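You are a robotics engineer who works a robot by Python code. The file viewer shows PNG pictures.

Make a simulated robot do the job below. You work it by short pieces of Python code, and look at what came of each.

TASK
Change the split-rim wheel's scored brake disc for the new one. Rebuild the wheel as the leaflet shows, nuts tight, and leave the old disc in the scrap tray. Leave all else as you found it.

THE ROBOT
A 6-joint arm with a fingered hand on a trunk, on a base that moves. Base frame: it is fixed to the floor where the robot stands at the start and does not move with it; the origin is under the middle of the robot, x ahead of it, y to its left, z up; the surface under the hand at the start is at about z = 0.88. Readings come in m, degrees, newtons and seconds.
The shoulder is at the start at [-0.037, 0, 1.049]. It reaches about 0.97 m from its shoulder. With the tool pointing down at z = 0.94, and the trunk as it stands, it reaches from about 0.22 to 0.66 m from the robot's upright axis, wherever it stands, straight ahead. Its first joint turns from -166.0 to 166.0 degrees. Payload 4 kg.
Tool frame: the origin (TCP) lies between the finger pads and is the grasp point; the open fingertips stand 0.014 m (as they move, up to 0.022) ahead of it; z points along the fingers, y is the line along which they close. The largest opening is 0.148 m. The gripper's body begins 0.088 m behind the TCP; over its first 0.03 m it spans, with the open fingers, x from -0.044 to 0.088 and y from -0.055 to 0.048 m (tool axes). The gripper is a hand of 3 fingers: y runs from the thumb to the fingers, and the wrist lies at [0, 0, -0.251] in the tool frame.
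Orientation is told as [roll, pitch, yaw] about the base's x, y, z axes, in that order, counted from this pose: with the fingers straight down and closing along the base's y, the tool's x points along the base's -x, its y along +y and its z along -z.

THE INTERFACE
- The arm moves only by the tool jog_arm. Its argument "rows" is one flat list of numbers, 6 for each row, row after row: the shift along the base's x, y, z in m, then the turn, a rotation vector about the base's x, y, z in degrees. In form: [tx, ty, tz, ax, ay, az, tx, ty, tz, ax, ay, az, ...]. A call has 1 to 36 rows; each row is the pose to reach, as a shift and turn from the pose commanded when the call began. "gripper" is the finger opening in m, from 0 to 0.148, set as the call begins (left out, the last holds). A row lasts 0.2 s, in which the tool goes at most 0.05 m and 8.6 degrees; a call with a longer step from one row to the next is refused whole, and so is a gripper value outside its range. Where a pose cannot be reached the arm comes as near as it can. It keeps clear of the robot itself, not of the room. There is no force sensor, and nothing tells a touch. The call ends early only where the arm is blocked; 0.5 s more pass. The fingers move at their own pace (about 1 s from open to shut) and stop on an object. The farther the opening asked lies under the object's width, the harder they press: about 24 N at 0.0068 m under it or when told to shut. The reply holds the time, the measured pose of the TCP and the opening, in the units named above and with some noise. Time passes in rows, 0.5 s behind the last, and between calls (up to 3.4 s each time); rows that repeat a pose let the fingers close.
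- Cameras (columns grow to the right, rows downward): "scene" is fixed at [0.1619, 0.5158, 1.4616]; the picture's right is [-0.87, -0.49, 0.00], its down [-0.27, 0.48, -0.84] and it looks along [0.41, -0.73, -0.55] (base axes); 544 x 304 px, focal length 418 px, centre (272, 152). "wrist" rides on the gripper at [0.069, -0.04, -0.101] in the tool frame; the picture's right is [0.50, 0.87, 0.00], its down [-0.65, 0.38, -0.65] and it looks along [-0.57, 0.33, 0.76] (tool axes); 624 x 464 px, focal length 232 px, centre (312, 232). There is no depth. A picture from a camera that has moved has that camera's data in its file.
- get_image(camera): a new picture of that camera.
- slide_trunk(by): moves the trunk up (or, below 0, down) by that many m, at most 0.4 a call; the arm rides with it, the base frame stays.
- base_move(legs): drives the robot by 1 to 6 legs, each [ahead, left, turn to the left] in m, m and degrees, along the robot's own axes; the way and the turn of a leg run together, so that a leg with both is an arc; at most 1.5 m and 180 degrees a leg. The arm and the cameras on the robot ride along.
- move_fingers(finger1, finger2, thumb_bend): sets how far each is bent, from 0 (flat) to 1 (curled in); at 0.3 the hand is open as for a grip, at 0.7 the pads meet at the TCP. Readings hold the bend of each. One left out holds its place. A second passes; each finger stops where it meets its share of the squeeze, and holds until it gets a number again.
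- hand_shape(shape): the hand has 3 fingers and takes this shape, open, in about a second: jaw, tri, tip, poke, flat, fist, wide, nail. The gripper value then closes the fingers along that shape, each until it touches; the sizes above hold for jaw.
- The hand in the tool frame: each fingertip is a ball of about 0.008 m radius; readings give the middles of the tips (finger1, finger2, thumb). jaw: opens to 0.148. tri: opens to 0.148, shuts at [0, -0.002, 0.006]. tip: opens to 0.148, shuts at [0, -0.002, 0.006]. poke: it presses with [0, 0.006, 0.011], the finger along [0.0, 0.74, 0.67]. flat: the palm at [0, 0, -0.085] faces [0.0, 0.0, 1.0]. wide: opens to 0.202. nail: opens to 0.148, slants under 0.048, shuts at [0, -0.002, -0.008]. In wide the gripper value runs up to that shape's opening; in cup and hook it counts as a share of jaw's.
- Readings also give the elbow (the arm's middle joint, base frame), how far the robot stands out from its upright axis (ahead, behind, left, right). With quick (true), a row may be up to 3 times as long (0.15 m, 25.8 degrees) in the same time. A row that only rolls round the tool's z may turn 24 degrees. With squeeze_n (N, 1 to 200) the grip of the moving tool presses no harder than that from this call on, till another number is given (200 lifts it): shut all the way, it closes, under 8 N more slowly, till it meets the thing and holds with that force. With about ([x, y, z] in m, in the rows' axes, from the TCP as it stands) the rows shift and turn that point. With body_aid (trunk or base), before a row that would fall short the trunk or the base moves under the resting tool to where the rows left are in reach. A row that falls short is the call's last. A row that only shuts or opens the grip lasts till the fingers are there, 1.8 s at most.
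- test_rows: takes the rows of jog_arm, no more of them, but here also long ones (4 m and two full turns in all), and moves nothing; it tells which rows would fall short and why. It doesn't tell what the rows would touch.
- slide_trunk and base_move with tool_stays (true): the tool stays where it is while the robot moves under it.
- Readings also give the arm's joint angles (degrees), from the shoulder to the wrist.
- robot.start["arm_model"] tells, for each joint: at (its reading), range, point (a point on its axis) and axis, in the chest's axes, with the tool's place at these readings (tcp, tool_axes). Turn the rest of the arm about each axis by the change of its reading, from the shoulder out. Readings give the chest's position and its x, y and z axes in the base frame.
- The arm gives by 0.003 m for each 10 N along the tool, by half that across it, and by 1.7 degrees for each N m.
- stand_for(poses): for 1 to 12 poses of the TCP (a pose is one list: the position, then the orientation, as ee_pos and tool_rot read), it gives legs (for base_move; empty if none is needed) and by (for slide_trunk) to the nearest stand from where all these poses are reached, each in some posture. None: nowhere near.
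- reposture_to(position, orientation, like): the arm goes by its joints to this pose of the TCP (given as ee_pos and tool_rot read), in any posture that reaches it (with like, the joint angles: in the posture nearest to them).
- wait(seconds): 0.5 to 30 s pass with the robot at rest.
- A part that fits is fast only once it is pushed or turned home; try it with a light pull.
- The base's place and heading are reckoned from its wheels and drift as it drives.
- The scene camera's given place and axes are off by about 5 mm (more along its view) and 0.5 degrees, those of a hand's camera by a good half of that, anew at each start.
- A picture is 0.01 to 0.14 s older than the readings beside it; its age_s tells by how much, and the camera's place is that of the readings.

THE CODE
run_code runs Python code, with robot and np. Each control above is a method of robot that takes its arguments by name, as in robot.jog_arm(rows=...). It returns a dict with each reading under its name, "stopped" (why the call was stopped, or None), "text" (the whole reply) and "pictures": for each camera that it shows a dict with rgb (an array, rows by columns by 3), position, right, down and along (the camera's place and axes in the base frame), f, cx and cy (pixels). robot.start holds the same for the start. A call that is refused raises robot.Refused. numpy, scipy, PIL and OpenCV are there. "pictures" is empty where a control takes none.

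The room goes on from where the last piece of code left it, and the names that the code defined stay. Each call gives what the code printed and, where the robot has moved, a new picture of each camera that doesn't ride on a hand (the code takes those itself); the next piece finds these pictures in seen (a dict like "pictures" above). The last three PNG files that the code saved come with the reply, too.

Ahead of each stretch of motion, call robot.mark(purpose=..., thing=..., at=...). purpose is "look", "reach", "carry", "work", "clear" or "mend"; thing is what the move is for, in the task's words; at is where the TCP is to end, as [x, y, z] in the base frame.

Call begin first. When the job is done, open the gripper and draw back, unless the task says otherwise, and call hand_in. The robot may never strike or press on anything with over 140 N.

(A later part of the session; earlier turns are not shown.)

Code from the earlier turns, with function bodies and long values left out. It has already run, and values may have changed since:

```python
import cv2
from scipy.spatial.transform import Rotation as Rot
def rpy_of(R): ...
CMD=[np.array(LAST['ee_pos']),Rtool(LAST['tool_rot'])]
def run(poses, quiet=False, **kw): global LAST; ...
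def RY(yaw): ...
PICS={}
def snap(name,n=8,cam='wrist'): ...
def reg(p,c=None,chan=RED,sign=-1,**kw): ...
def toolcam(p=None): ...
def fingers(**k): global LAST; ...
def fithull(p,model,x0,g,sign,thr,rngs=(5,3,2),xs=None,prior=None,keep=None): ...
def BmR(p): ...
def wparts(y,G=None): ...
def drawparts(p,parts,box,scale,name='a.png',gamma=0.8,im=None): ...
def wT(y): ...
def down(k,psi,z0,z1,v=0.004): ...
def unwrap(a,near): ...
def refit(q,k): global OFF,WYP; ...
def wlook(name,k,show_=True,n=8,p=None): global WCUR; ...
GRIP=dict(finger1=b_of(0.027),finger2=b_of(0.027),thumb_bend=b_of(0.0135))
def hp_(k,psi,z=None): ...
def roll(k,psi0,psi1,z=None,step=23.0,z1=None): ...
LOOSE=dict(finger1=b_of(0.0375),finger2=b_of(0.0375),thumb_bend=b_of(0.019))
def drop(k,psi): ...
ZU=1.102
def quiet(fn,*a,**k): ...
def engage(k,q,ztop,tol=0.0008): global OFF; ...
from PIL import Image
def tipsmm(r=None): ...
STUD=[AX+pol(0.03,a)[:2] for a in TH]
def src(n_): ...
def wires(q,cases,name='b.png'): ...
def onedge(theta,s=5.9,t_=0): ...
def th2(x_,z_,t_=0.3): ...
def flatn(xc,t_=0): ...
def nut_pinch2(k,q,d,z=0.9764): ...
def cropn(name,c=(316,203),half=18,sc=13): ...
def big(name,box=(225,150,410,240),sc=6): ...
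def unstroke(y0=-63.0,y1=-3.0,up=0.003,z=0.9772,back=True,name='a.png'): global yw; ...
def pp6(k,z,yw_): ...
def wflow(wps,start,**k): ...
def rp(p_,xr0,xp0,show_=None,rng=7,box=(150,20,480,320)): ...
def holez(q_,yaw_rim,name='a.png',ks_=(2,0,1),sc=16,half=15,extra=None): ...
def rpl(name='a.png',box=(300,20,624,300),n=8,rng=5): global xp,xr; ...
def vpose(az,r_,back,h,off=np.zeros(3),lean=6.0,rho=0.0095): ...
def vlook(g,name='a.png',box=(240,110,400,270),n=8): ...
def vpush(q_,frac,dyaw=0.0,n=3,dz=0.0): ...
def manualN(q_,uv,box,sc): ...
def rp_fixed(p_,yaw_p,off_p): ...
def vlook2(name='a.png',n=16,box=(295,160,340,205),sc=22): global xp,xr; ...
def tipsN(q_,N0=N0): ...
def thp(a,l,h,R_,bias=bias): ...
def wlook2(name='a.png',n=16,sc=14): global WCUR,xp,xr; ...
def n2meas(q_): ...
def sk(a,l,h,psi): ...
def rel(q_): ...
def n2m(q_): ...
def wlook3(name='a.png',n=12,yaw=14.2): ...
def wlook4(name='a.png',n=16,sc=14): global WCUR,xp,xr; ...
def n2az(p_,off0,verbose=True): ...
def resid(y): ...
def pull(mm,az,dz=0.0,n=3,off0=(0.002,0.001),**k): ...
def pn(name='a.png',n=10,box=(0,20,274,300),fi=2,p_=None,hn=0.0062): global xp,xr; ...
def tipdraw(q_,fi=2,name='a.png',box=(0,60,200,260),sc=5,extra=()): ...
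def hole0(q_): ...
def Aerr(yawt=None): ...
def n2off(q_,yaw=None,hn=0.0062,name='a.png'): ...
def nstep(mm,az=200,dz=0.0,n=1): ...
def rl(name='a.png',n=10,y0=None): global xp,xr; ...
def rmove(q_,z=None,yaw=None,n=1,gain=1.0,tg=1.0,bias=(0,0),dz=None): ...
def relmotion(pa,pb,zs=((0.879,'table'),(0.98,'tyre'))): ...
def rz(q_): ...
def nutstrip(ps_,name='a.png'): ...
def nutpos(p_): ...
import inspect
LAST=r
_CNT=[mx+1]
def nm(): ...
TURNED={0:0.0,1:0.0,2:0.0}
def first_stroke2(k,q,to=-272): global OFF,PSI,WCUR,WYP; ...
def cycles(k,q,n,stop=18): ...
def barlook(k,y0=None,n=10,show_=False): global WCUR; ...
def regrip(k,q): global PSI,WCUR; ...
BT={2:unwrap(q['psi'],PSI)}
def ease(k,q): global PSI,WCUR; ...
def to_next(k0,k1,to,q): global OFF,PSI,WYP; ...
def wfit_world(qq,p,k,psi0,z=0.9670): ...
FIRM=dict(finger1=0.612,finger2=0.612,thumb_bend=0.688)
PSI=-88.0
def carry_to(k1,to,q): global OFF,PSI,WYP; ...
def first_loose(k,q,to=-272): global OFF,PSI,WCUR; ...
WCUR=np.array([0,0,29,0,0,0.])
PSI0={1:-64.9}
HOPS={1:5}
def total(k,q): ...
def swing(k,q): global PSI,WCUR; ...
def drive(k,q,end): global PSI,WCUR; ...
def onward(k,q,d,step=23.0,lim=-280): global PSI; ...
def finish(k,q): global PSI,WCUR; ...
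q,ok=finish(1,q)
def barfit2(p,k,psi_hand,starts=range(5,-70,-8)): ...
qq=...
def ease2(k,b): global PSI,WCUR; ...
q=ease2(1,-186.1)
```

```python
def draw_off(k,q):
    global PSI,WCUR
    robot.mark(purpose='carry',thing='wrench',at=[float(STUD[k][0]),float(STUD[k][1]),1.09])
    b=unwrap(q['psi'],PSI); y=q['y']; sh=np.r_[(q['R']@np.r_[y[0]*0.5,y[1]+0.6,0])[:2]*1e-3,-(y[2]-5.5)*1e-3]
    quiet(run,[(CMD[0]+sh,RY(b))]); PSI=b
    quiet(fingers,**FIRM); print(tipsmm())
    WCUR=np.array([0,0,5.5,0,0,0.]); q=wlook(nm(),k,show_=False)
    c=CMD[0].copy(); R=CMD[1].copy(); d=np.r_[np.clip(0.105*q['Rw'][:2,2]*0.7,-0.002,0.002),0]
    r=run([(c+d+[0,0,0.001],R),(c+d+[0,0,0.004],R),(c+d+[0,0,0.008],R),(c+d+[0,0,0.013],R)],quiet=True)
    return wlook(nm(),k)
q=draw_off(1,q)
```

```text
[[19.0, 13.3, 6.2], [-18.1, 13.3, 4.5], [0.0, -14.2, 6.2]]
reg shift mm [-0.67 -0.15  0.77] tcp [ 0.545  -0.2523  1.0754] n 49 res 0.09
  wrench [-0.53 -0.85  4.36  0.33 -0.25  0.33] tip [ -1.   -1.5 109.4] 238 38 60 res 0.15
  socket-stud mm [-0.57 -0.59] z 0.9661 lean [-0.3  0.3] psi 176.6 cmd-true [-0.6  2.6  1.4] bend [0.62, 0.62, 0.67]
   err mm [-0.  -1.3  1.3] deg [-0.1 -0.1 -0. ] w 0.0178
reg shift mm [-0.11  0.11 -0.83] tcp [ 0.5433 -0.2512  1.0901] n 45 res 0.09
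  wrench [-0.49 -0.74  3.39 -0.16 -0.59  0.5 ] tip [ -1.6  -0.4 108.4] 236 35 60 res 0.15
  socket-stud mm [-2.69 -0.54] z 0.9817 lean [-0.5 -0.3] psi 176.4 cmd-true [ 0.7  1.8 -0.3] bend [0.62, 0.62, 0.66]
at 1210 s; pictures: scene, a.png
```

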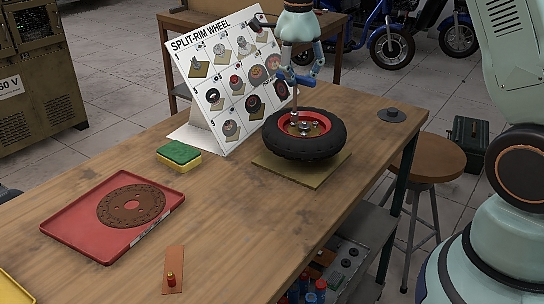

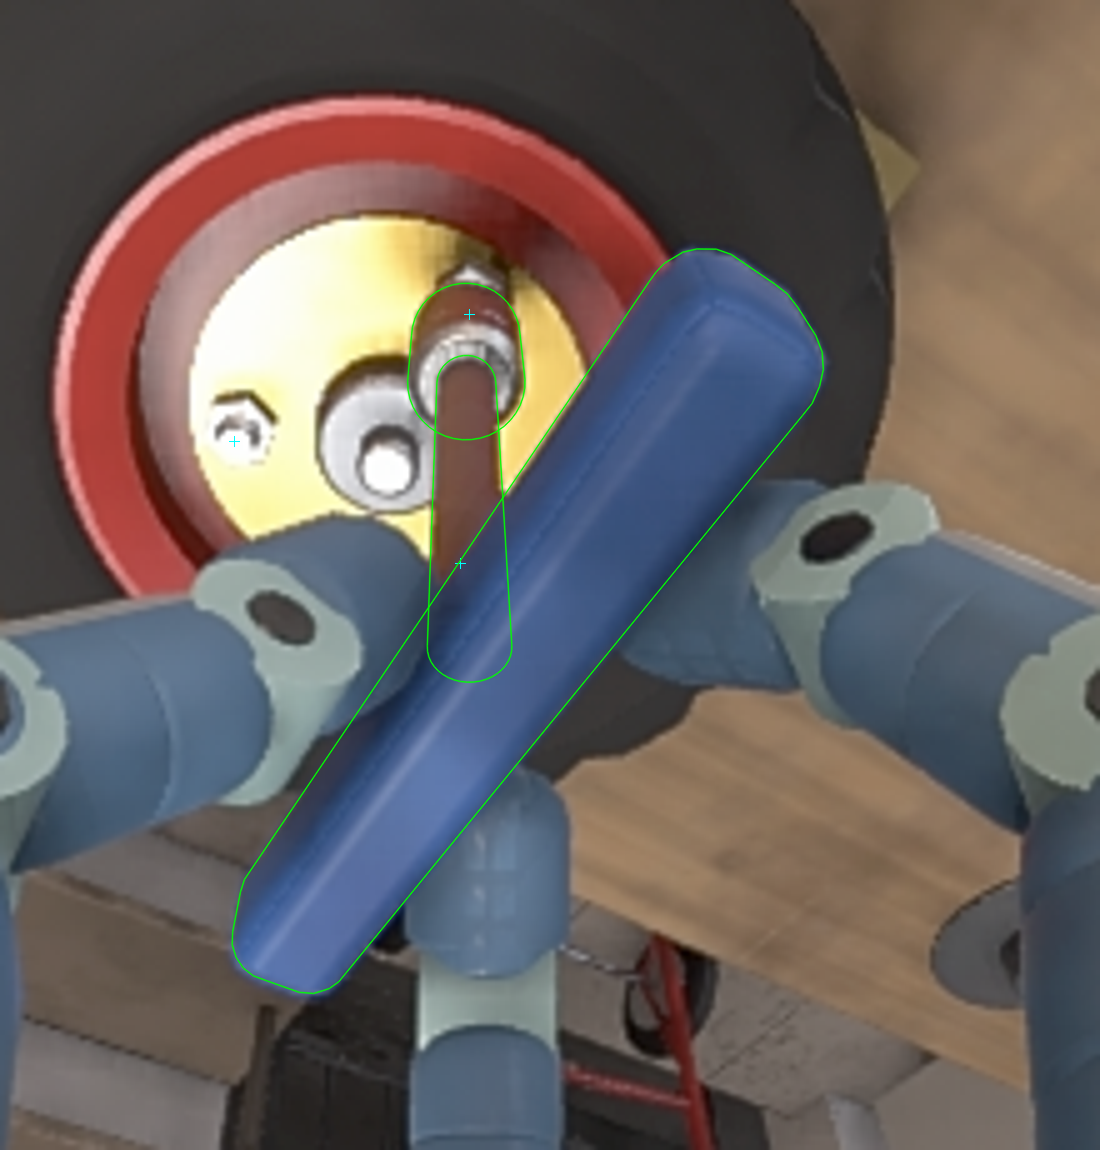

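```python
q=carry_to(0,-65.8,q)
if abs(q['y'][3])<4 and q['res'] if 'res' in q else abs(q['y'][3])<4:
    Image.fromarray(cv2.resize(q['rgb'][80:260,230:420],None,fx=6,fy=6,interpolation=cv2.INTER_CUBIC)).save('b.png')
    q,ok=engage(0,q,0.9775)
    if ok:
        refit(q,0); zc=q['tip'][2]; dz=(CMD[0]-q['tcp'])[2]
        r=run(down(0,PSI,zc+dz,0.9690+dz,v=0.003),quiet=True)
    q=wlook(nm(),0)
```

```text
err mm [ 0.8 -0.9 -1.4] deg [-0.3  0.1  0. ] w 0.0178
20
reg shift mm [ 0.2  -0.43  1.01] tcp [ 0.4998 -0.2732  1.0931] n 69 res 0.09
  wrench [-0.65 -0.67  3.48 -0.26 -0.35  0.43] tip [ -1.3  -0.2 108.5] 237 36 56 res 0.17
  socket-stud mm [ 1.79 -1.53] z 0.9846 lean [-0.  0.] psi -65.8 cmd-true [-1.5  2.2  0.3] bend [0.62, 0.62, 0.66]
reg shift mm [ 0.47 -0.66  0.11] tcp [ 0.4965 -0.2702  1.0884] n 64 res 0.09
  wrench [-0.66 -0.67  3.51 -0.22 -0.37  0.45] tip [ -1.3  -0.3 108.5] 237 36 59 res 0.15
  socket-stud mm [-1.64  1.51] z 0.9799 lean [-0.1  0.1] psi -65.9 cmd-true [-0.3  0.9  0.1] bend [0.62, 0.62, 0.66]
reg shift mm [ 1.23 -0.79  0.03] tcp [ 0.499  -0.2715  1.0894] n 64 res 0.09
  wrench [-0.65 -0.66  3.54 -0.16 -0.33  0.44] tip [ -1.2  -0.4 108.5] 237 37 59 res 0.18
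  socket-stud mm [0.77 0.12] z 0.9809 lean [-0.1  0. ] psi -65.9 cmd-true [-1.7  1.3 -0.9] bend [0.62, 0.62, 0.66]
reg shift mm [0.09 0.38 0.51] tcp [ 0.4986 -0.2714  1.0845] n 63 res 0.09
  wrench [-0.64 -0.69  3.38  0.1  -0.57  0.45] tip [ -1.7  -0.9 108.4] 238 37 59 res 0.15
  socket-stud mm [-0.02 -0.43] z 0.9761 lean [-0.3 -0.3] psi -65.8 cmd-true [-2.   1.2 -1.4] bend [0.62, 0.62, 0.66]
engaged
   err mm [ 1.4 -2.4  0.9] deg [-0.  -0.1 -0.2] w 0.0178
reg shift mm [0.78 0.1  0.08] tcp [ 0.4978 -0.2723  1.0767] n 61 res 0.07
  wrench [-0.67 -0.63  3.57  0.1  -0.44  0.45] tip [ -1.5  -0.8 108.6] 238 36 59 res 0.15
  socket-stud mm [ 0.1  -0.52] z 0.9681 lean [0.1 0.1] psi -65.9 cmd-true [-1.8  1.9 -0.7] bend [0.62, 0.62, 0.66]
at 1217 s; pictures: scene, b.png, a.png
```

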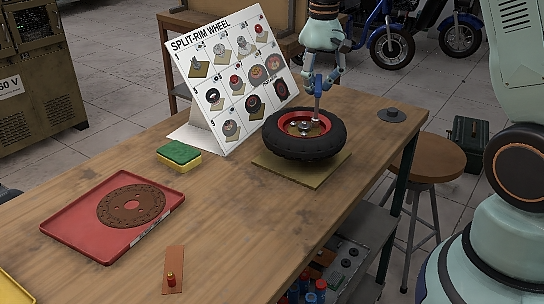

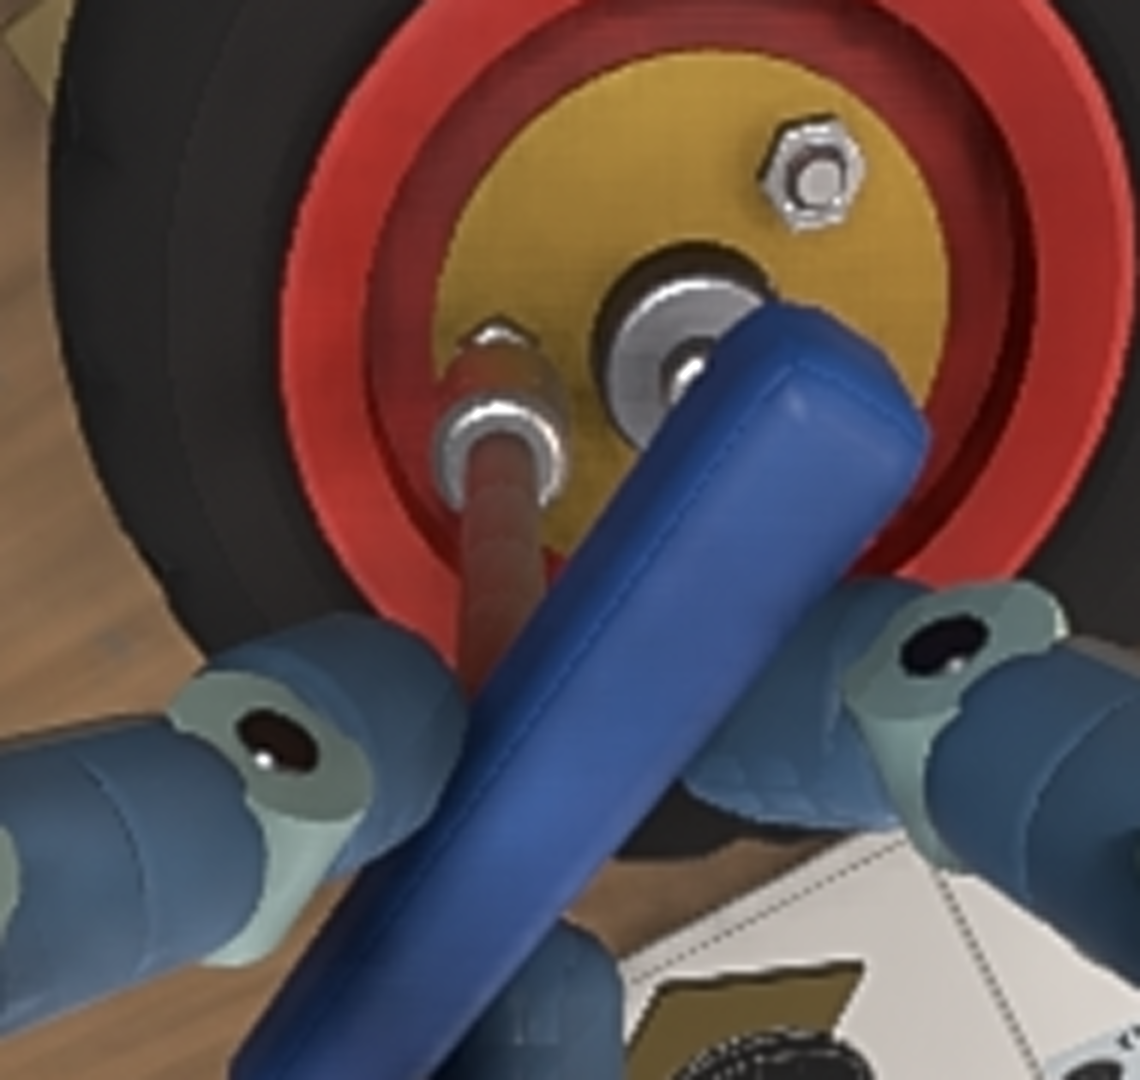

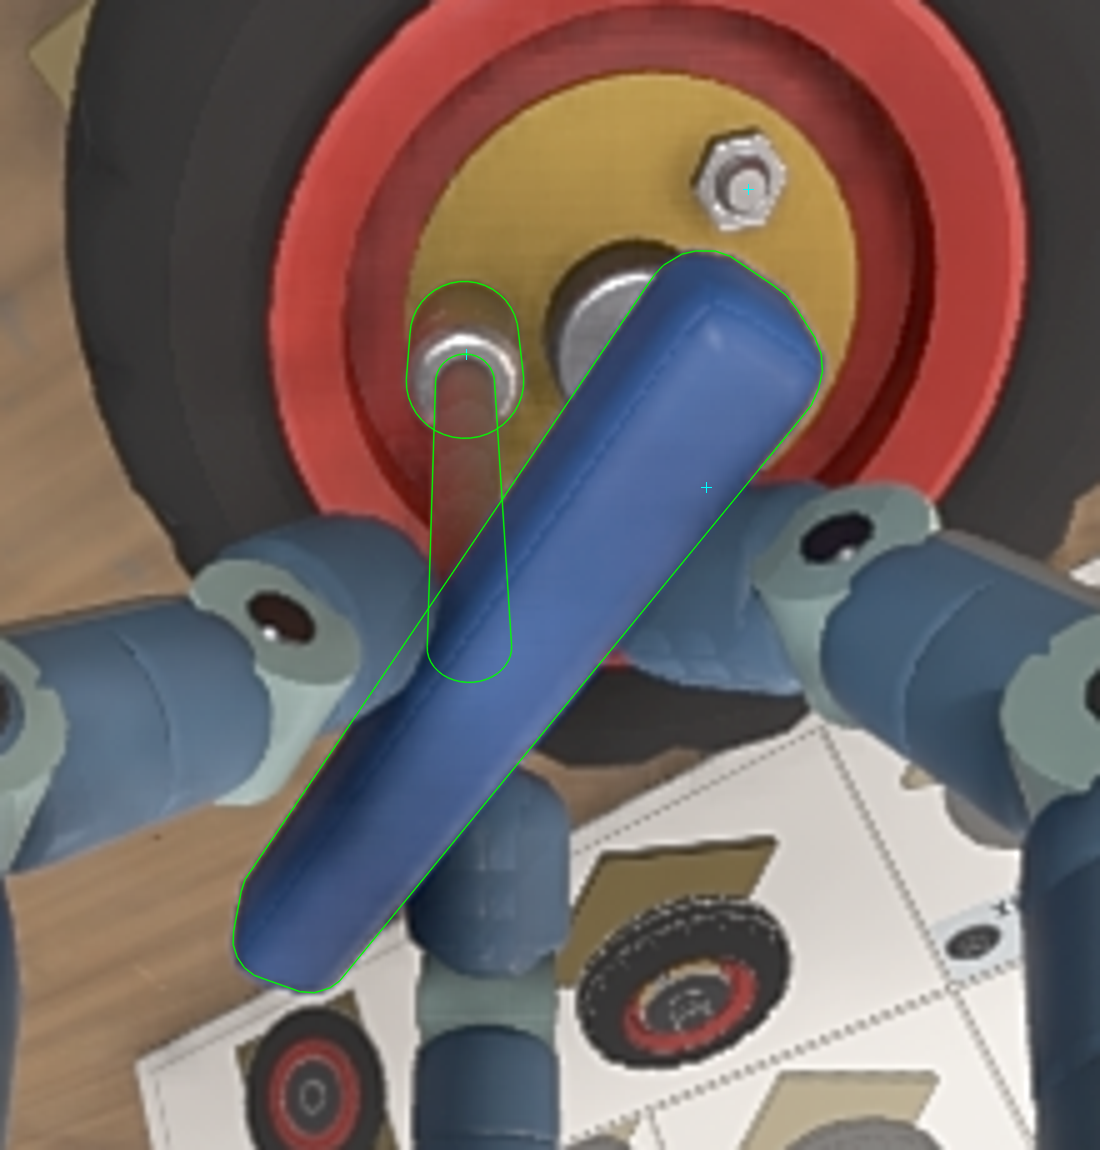

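```python
PSI0[0]=unwrap(q['psi'],PSI); HOPS[0]=0
q=first_loose(0,q)
OFF=np.array([-0.0005,0.0005,0])
for i in range(3):
    q2=swing(0,q)
    if q2 is None: break
    q=drive(0,q2,-272)
    if q['ye']>0.35 or LAST['stopped']: break
```

```text
reg shift mm [0.43 0.22 0.53] tcp [ 0.4972 -0.2728  1.0774] n 57 res 0.1
  wrench [-0.66 -0.12  6.11  0.2   0.17 -3.23] tip [ -0.4  -0.5 111.1] 254 33 60 res 0.14
  socket-stud mm [-0.1  -0.06] z 0.9663 lean [ 0.1 -0.2] psi 91.1 cmd-true [0.1 0.8 0.6] bend [0.54, 0.55, 0.64]
{0: np.float64(-203.02289573961184), 1: -1561.0, 2: -1553.0} lag -3.0648839461957778
above: bar [ 0.3 -1. ] yaw -0.1 z 0.9665 total -203
  end: lag -1.7 yaw err 0.0 total -384 t 1227.0 None
above: bar [-0.5 -1.1] yaw 0.8 z 0.9669 total -385
  end: lag -3.0 yaw err -0.3 total -563 t 1233.4 None
above: bar [ 1.4 -0.9] yaw 0.2 z 0.9665 total -563
  end: lag -6.2 yaw err -0.1 total -740 t 1239.8 None
at 1240 s; pictures: scene, a.png
```

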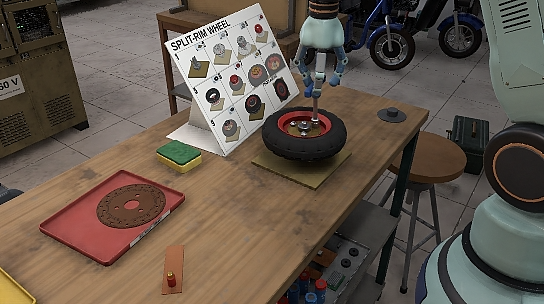

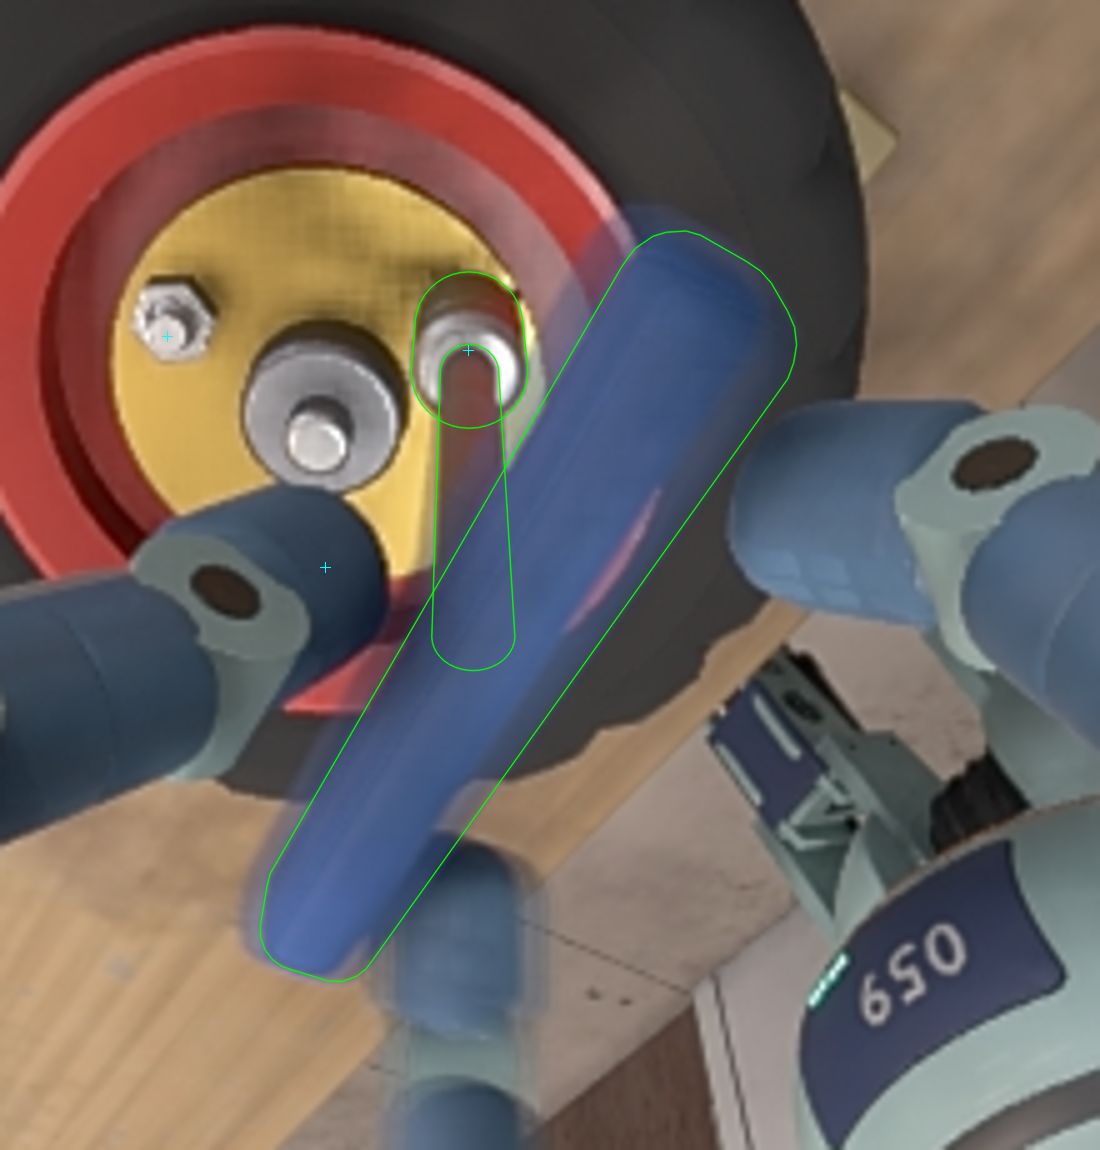

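```python
for i in range(4):
    q2=swing(0,q)
    if q2 is None: break
    q=drive(0,q2,-272)
    if q['ye']>0.45 or LAST['stopped']: break
q=barfit2(snap(nm(),6),0,PSI); print('bar',np.round(q['y'],1),'lag',PSI-unwrap(q['psi'],PSI),'total',total(0,q),LAST['bend'])
drawparts(q,[q['tcp']+P@q['R'].T for P in wparts(q['y'])],(200,70,460,320),4)
```

```text
above: bar [0.7 0.3] yaw 1.2 z 0.9663 total -741
  end: lag -2.5 yaw err -0.2 total -924 t 1246.9 None
above: bar [ 1.  -0.3] yaw -0.0 z 0.9668 total -924
  end: lag -1.1 yaw err -0.2 total -1105 t 1253.6 None
above: bar [-0.2 -0.9] yaw 0.2 z 0.9664 total -1105
  end: lag -4.2 yaw err -0.1 total -1282 t 1259.4 None
above: bar [1.2 0.3] yaw 1.3 z 0.9667 total -1283
  end: lag -10.5 yaw err 0.0 total -1456 t 1265.8 None
bar [ -1.3  -6.2   6.4  -3.    0.2 -10.2] lag -10.267919339721857 total -1455.8198603460858 [0.54, 0.54, 0.63]
at 1266 s; pictures: scene, a.png
```

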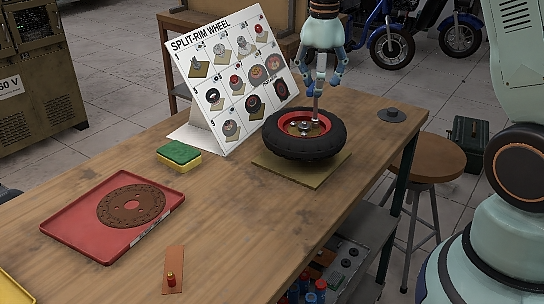

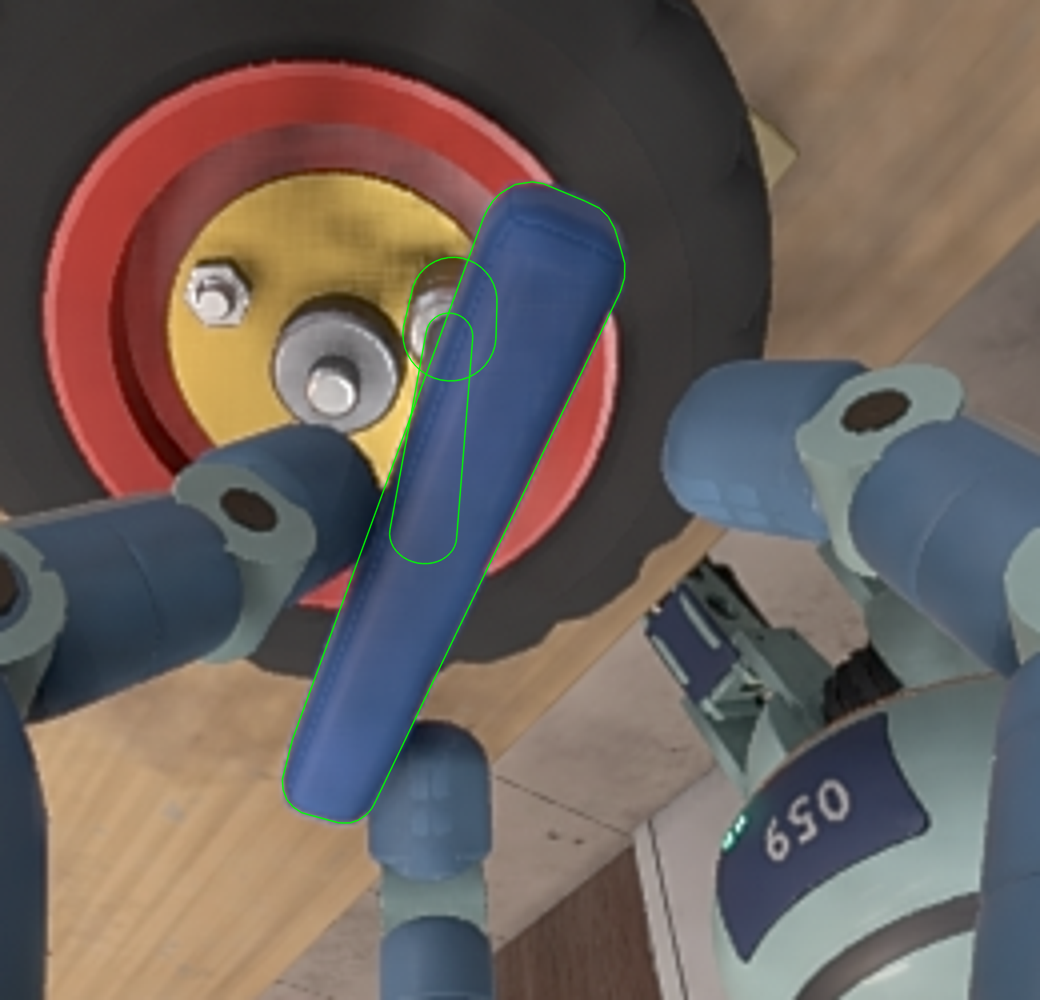

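```python
def onward2(k,q,d,step=14.0,lim=-280):
    global PSI,WCUR
    end=max(PSI-d,lim); b1=total(k,q)
    quiet(run,roll(k,PSI,end,step=step)); PSI=float(end)
    q=barfit2(snap(nm(),4),k,PSI); WCUR=q['y']; ye=unwrap(LAST['tool_rot'][2],PSI)-PSI; q['ye']=ye; q['d']=total(k,q)-b1
    print('  on: PSI %.0f lag %.1f yaw err %.1f turned %.1f total %.0f t %.1f'%(PSI,PSI-unwrap(q['psi'],PSI),ye,q['d'],total(k,q),LAST['time_s']),np.round(q['y'][:3],1),q['n'],round(q['res'],2),LAST['stopped']); return q
q2=swing(0,q)
if q2 is not None:
    a=unwrap(q2['psi'],PSI); h=unwrap(rpy_of(CMD[1])[2],PSI)
    pre=[hp_(0,(a+h)/2,ZU-0.002)] if abs(a-h)>7 else []
    quiet(run,pre+drop(0,a)); PSI=a; quiet(fingers,**GRIP); print(tipsmm()); q=q2; d=90
    for i in range(9):
        q=onward2(0,q,d,step=18 if i==0 else 12)
        lag=unwrap(q['psi'],PSI)-PSI
        if q['ye']>1.25 or lag>42 or LAST['stopped'] or PSI<-279: break
        d=28 if (lag<26 and total(0,q)>-1545) else 12
    drawparts(q,[q['tcp']+P@q['R'].T for P in wparts(q['y'])],(200,70,460,320),4)
```

```text
above: bar [ 0.8 -0.9] yaw 0.5 z 0.9668 total -1456
[[23.2, 14.5, 5.9], [-24.8, 14.1, 6.0], [0.5, -13.9, 5.6]]
  on: PSI -172 lag -10.5 yaw err 0.4 turned -79.5 total -1536 t 1272.6 [ 0.9 -2.1  6.7] 238 0.19 None
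  on: PSI -200 lag -19.7 yaw err 0.4 turned -18.8 total -1555 t 1273.9 [0.1 0.1 6.1] 231 0.25 None
  on: PSI -212 lag -21.3 yaw err 0.7 turned -10.4 total -1565 t 1274.6 [-0.1  0.3  7.2] 231 0.27 None
  on: PSI -224 lag -23.9 yaw err 0.6 turned -9.4 total -1574 t 1275.3 [0.1 0.2 7.2] 230 0.24 None
  on: PSI -236 lag -27.5 yaw err 0.5 turned -8.4 total -1583 t 1276.1 [ 0.1 -1.9  9.7] 225 0.23 None
  on: PSI -248 lag -32.1 yaw err 0.8 turned -7.4 total -1590 t 1277.0 [ 0.3 -1.9  7.9] 231 0.26 None
  on: PSI -260 lag -29.2 yaw err 1.1 turned -14.9 total -1605 t 1277.8 [0.2 1.2 6.5] 228 0.21 None
  on: PSI -272 lag -38.0 yaw err 1.1 turned -3.2 total -1608 t 1278.6 [ 1.5 -1.9  7.7] 223 0.23 None
  on: PSI -280 lag -45.4 yaw err 1.1 turned -0.3 total -1609 t 1279.6 [ 1.9 -1.  10.2] 217 0.22 None
at 1280 s; pictures: scene, a.png
```

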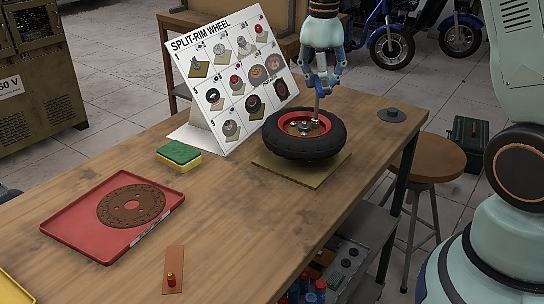

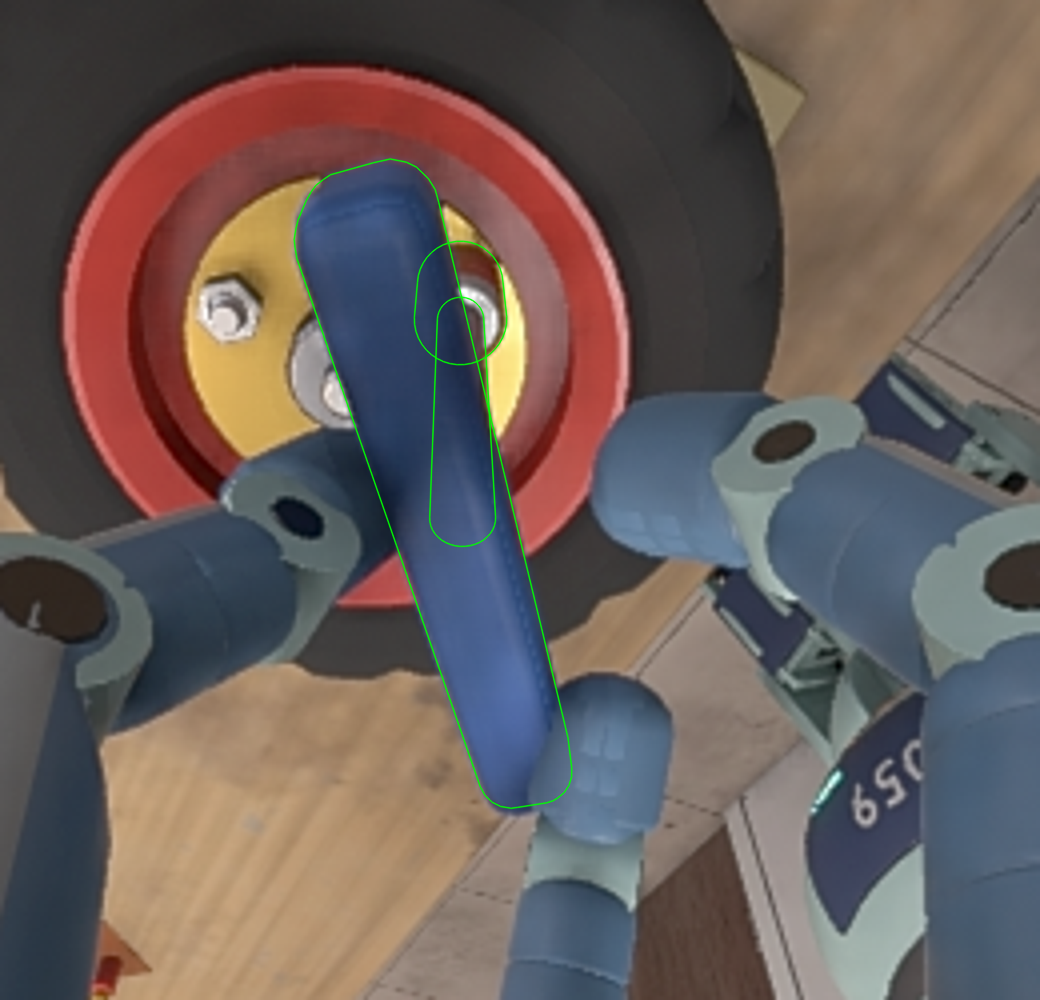

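```python
print(LAST['joint angles'],LAST["joints allow a turn about the tool's z of"],tipsmm())
room=172-LAST['joint angles'][-1]-2.0
if room>3:
    q=onward2(0,q,min(room,7),step=4,lim=-290); print(LAST['joint angles'],tipsmm())
    drawparts(q,[q['tcp']+P@q['R'].T for P in wparts(q['y'])],(200,70,460,320),4)
```

```text
[27.9, 15.6, 0.0, 102.4, 3.5, 56.9, 160.0] [10.0, -330.0] [[24.3, 14.2, 5.8], [-11.4, 33.0, 3.3], [0.8, -17.3, 8.5]]
  on: PSI -287 lag -52.2 yaw err 2.4 turned -0.1 total -1609 t 1280.7 [ 2.4 -4.   7.9] 213 0.18 None
[28.0, 16.1, 0.0, 102.0, 3.7, 57.8, 165.5] [[24.3, 14.2, 5.8], [-8.1, 31.7, 2.0], [-0.3, -19.7, 7.4]]
at 1281 s; pictures: scene, a.png
```

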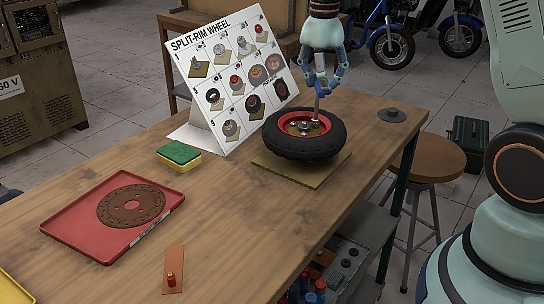

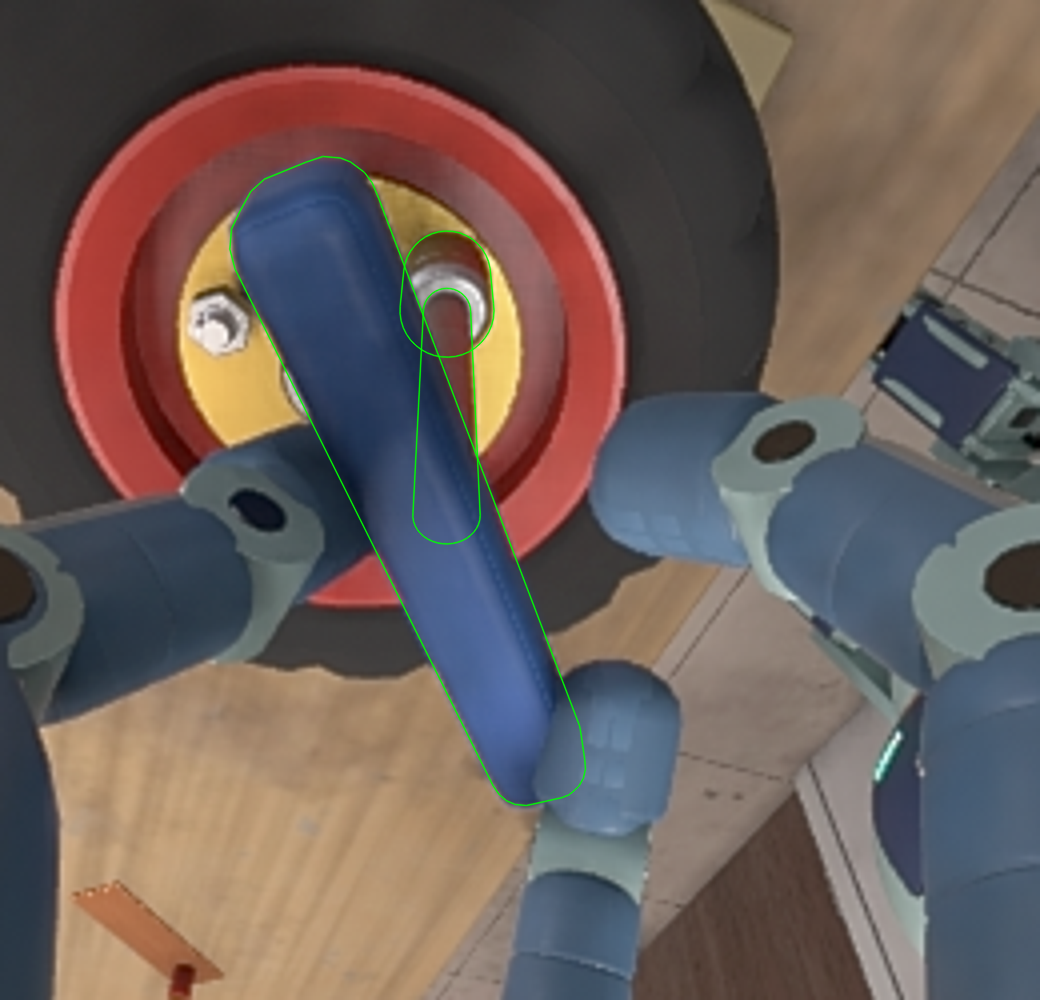

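```python
TURNED[0]=-1609.0; BT[0]=unwrap(q['psi'],PSI); print(BT)
q=ease2(0,BT[0])
if abs(q['y'][1])<3 and abs(q['y'][5])<8:
    q=draw_off(0,q)
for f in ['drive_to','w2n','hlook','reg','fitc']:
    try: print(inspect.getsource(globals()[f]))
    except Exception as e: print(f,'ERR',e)
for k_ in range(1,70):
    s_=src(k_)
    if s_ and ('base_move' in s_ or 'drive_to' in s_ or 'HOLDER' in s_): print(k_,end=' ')
```

```text
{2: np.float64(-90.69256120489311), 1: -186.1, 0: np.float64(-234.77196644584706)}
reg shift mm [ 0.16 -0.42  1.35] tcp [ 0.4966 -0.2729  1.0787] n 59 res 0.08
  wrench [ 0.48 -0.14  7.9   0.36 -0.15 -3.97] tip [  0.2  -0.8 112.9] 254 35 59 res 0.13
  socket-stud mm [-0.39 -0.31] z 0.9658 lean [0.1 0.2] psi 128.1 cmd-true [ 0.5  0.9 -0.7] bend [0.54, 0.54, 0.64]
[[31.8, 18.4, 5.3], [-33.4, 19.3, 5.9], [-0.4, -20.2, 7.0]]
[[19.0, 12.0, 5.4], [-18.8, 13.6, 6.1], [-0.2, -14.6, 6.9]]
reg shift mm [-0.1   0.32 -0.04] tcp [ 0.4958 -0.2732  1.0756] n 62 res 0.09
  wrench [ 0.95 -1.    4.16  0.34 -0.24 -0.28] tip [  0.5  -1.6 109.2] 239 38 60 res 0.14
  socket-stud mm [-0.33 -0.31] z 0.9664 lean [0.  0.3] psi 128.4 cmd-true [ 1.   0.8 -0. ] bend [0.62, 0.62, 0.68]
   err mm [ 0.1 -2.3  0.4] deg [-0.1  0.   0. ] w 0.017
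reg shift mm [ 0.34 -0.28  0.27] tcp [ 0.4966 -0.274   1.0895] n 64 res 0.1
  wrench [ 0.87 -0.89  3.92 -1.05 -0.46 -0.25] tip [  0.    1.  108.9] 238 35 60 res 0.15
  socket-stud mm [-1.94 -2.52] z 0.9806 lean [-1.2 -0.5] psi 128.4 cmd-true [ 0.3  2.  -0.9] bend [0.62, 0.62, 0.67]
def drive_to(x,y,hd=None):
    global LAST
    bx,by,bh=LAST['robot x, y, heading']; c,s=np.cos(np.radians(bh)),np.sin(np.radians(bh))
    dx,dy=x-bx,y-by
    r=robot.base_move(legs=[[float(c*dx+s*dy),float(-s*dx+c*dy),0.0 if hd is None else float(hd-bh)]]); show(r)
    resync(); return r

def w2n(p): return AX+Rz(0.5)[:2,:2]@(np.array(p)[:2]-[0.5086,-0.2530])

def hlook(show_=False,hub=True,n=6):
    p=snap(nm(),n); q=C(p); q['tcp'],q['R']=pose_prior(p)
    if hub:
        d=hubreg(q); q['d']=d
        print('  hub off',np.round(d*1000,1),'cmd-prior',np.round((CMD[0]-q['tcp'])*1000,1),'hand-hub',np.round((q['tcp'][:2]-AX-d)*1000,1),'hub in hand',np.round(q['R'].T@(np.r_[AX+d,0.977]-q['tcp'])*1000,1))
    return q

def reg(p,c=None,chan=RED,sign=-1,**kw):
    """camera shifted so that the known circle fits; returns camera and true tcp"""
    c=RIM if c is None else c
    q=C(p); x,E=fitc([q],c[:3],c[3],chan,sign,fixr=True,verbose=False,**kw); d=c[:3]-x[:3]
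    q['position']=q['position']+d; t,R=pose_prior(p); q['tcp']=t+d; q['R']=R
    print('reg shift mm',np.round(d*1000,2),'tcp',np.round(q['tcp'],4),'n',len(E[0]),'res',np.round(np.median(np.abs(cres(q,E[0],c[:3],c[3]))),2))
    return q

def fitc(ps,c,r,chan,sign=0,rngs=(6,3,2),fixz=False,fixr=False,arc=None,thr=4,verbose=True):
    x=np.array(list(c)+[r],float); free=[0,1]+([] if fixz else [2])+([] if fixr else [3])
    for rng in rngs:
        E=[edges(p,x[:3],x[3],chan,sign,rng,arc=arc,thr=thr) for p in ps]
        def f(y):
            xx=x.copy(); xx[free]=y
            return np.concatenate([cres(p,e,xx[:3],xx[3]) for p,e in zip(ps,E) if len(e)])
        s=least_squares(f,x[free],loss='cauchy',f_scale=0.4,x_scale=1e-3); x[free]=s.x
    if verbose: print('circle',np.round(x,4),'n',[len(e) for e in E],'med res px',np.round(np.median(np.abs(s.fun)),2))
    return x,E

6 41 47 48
at 1286 s; pictures: scene, a.png
```

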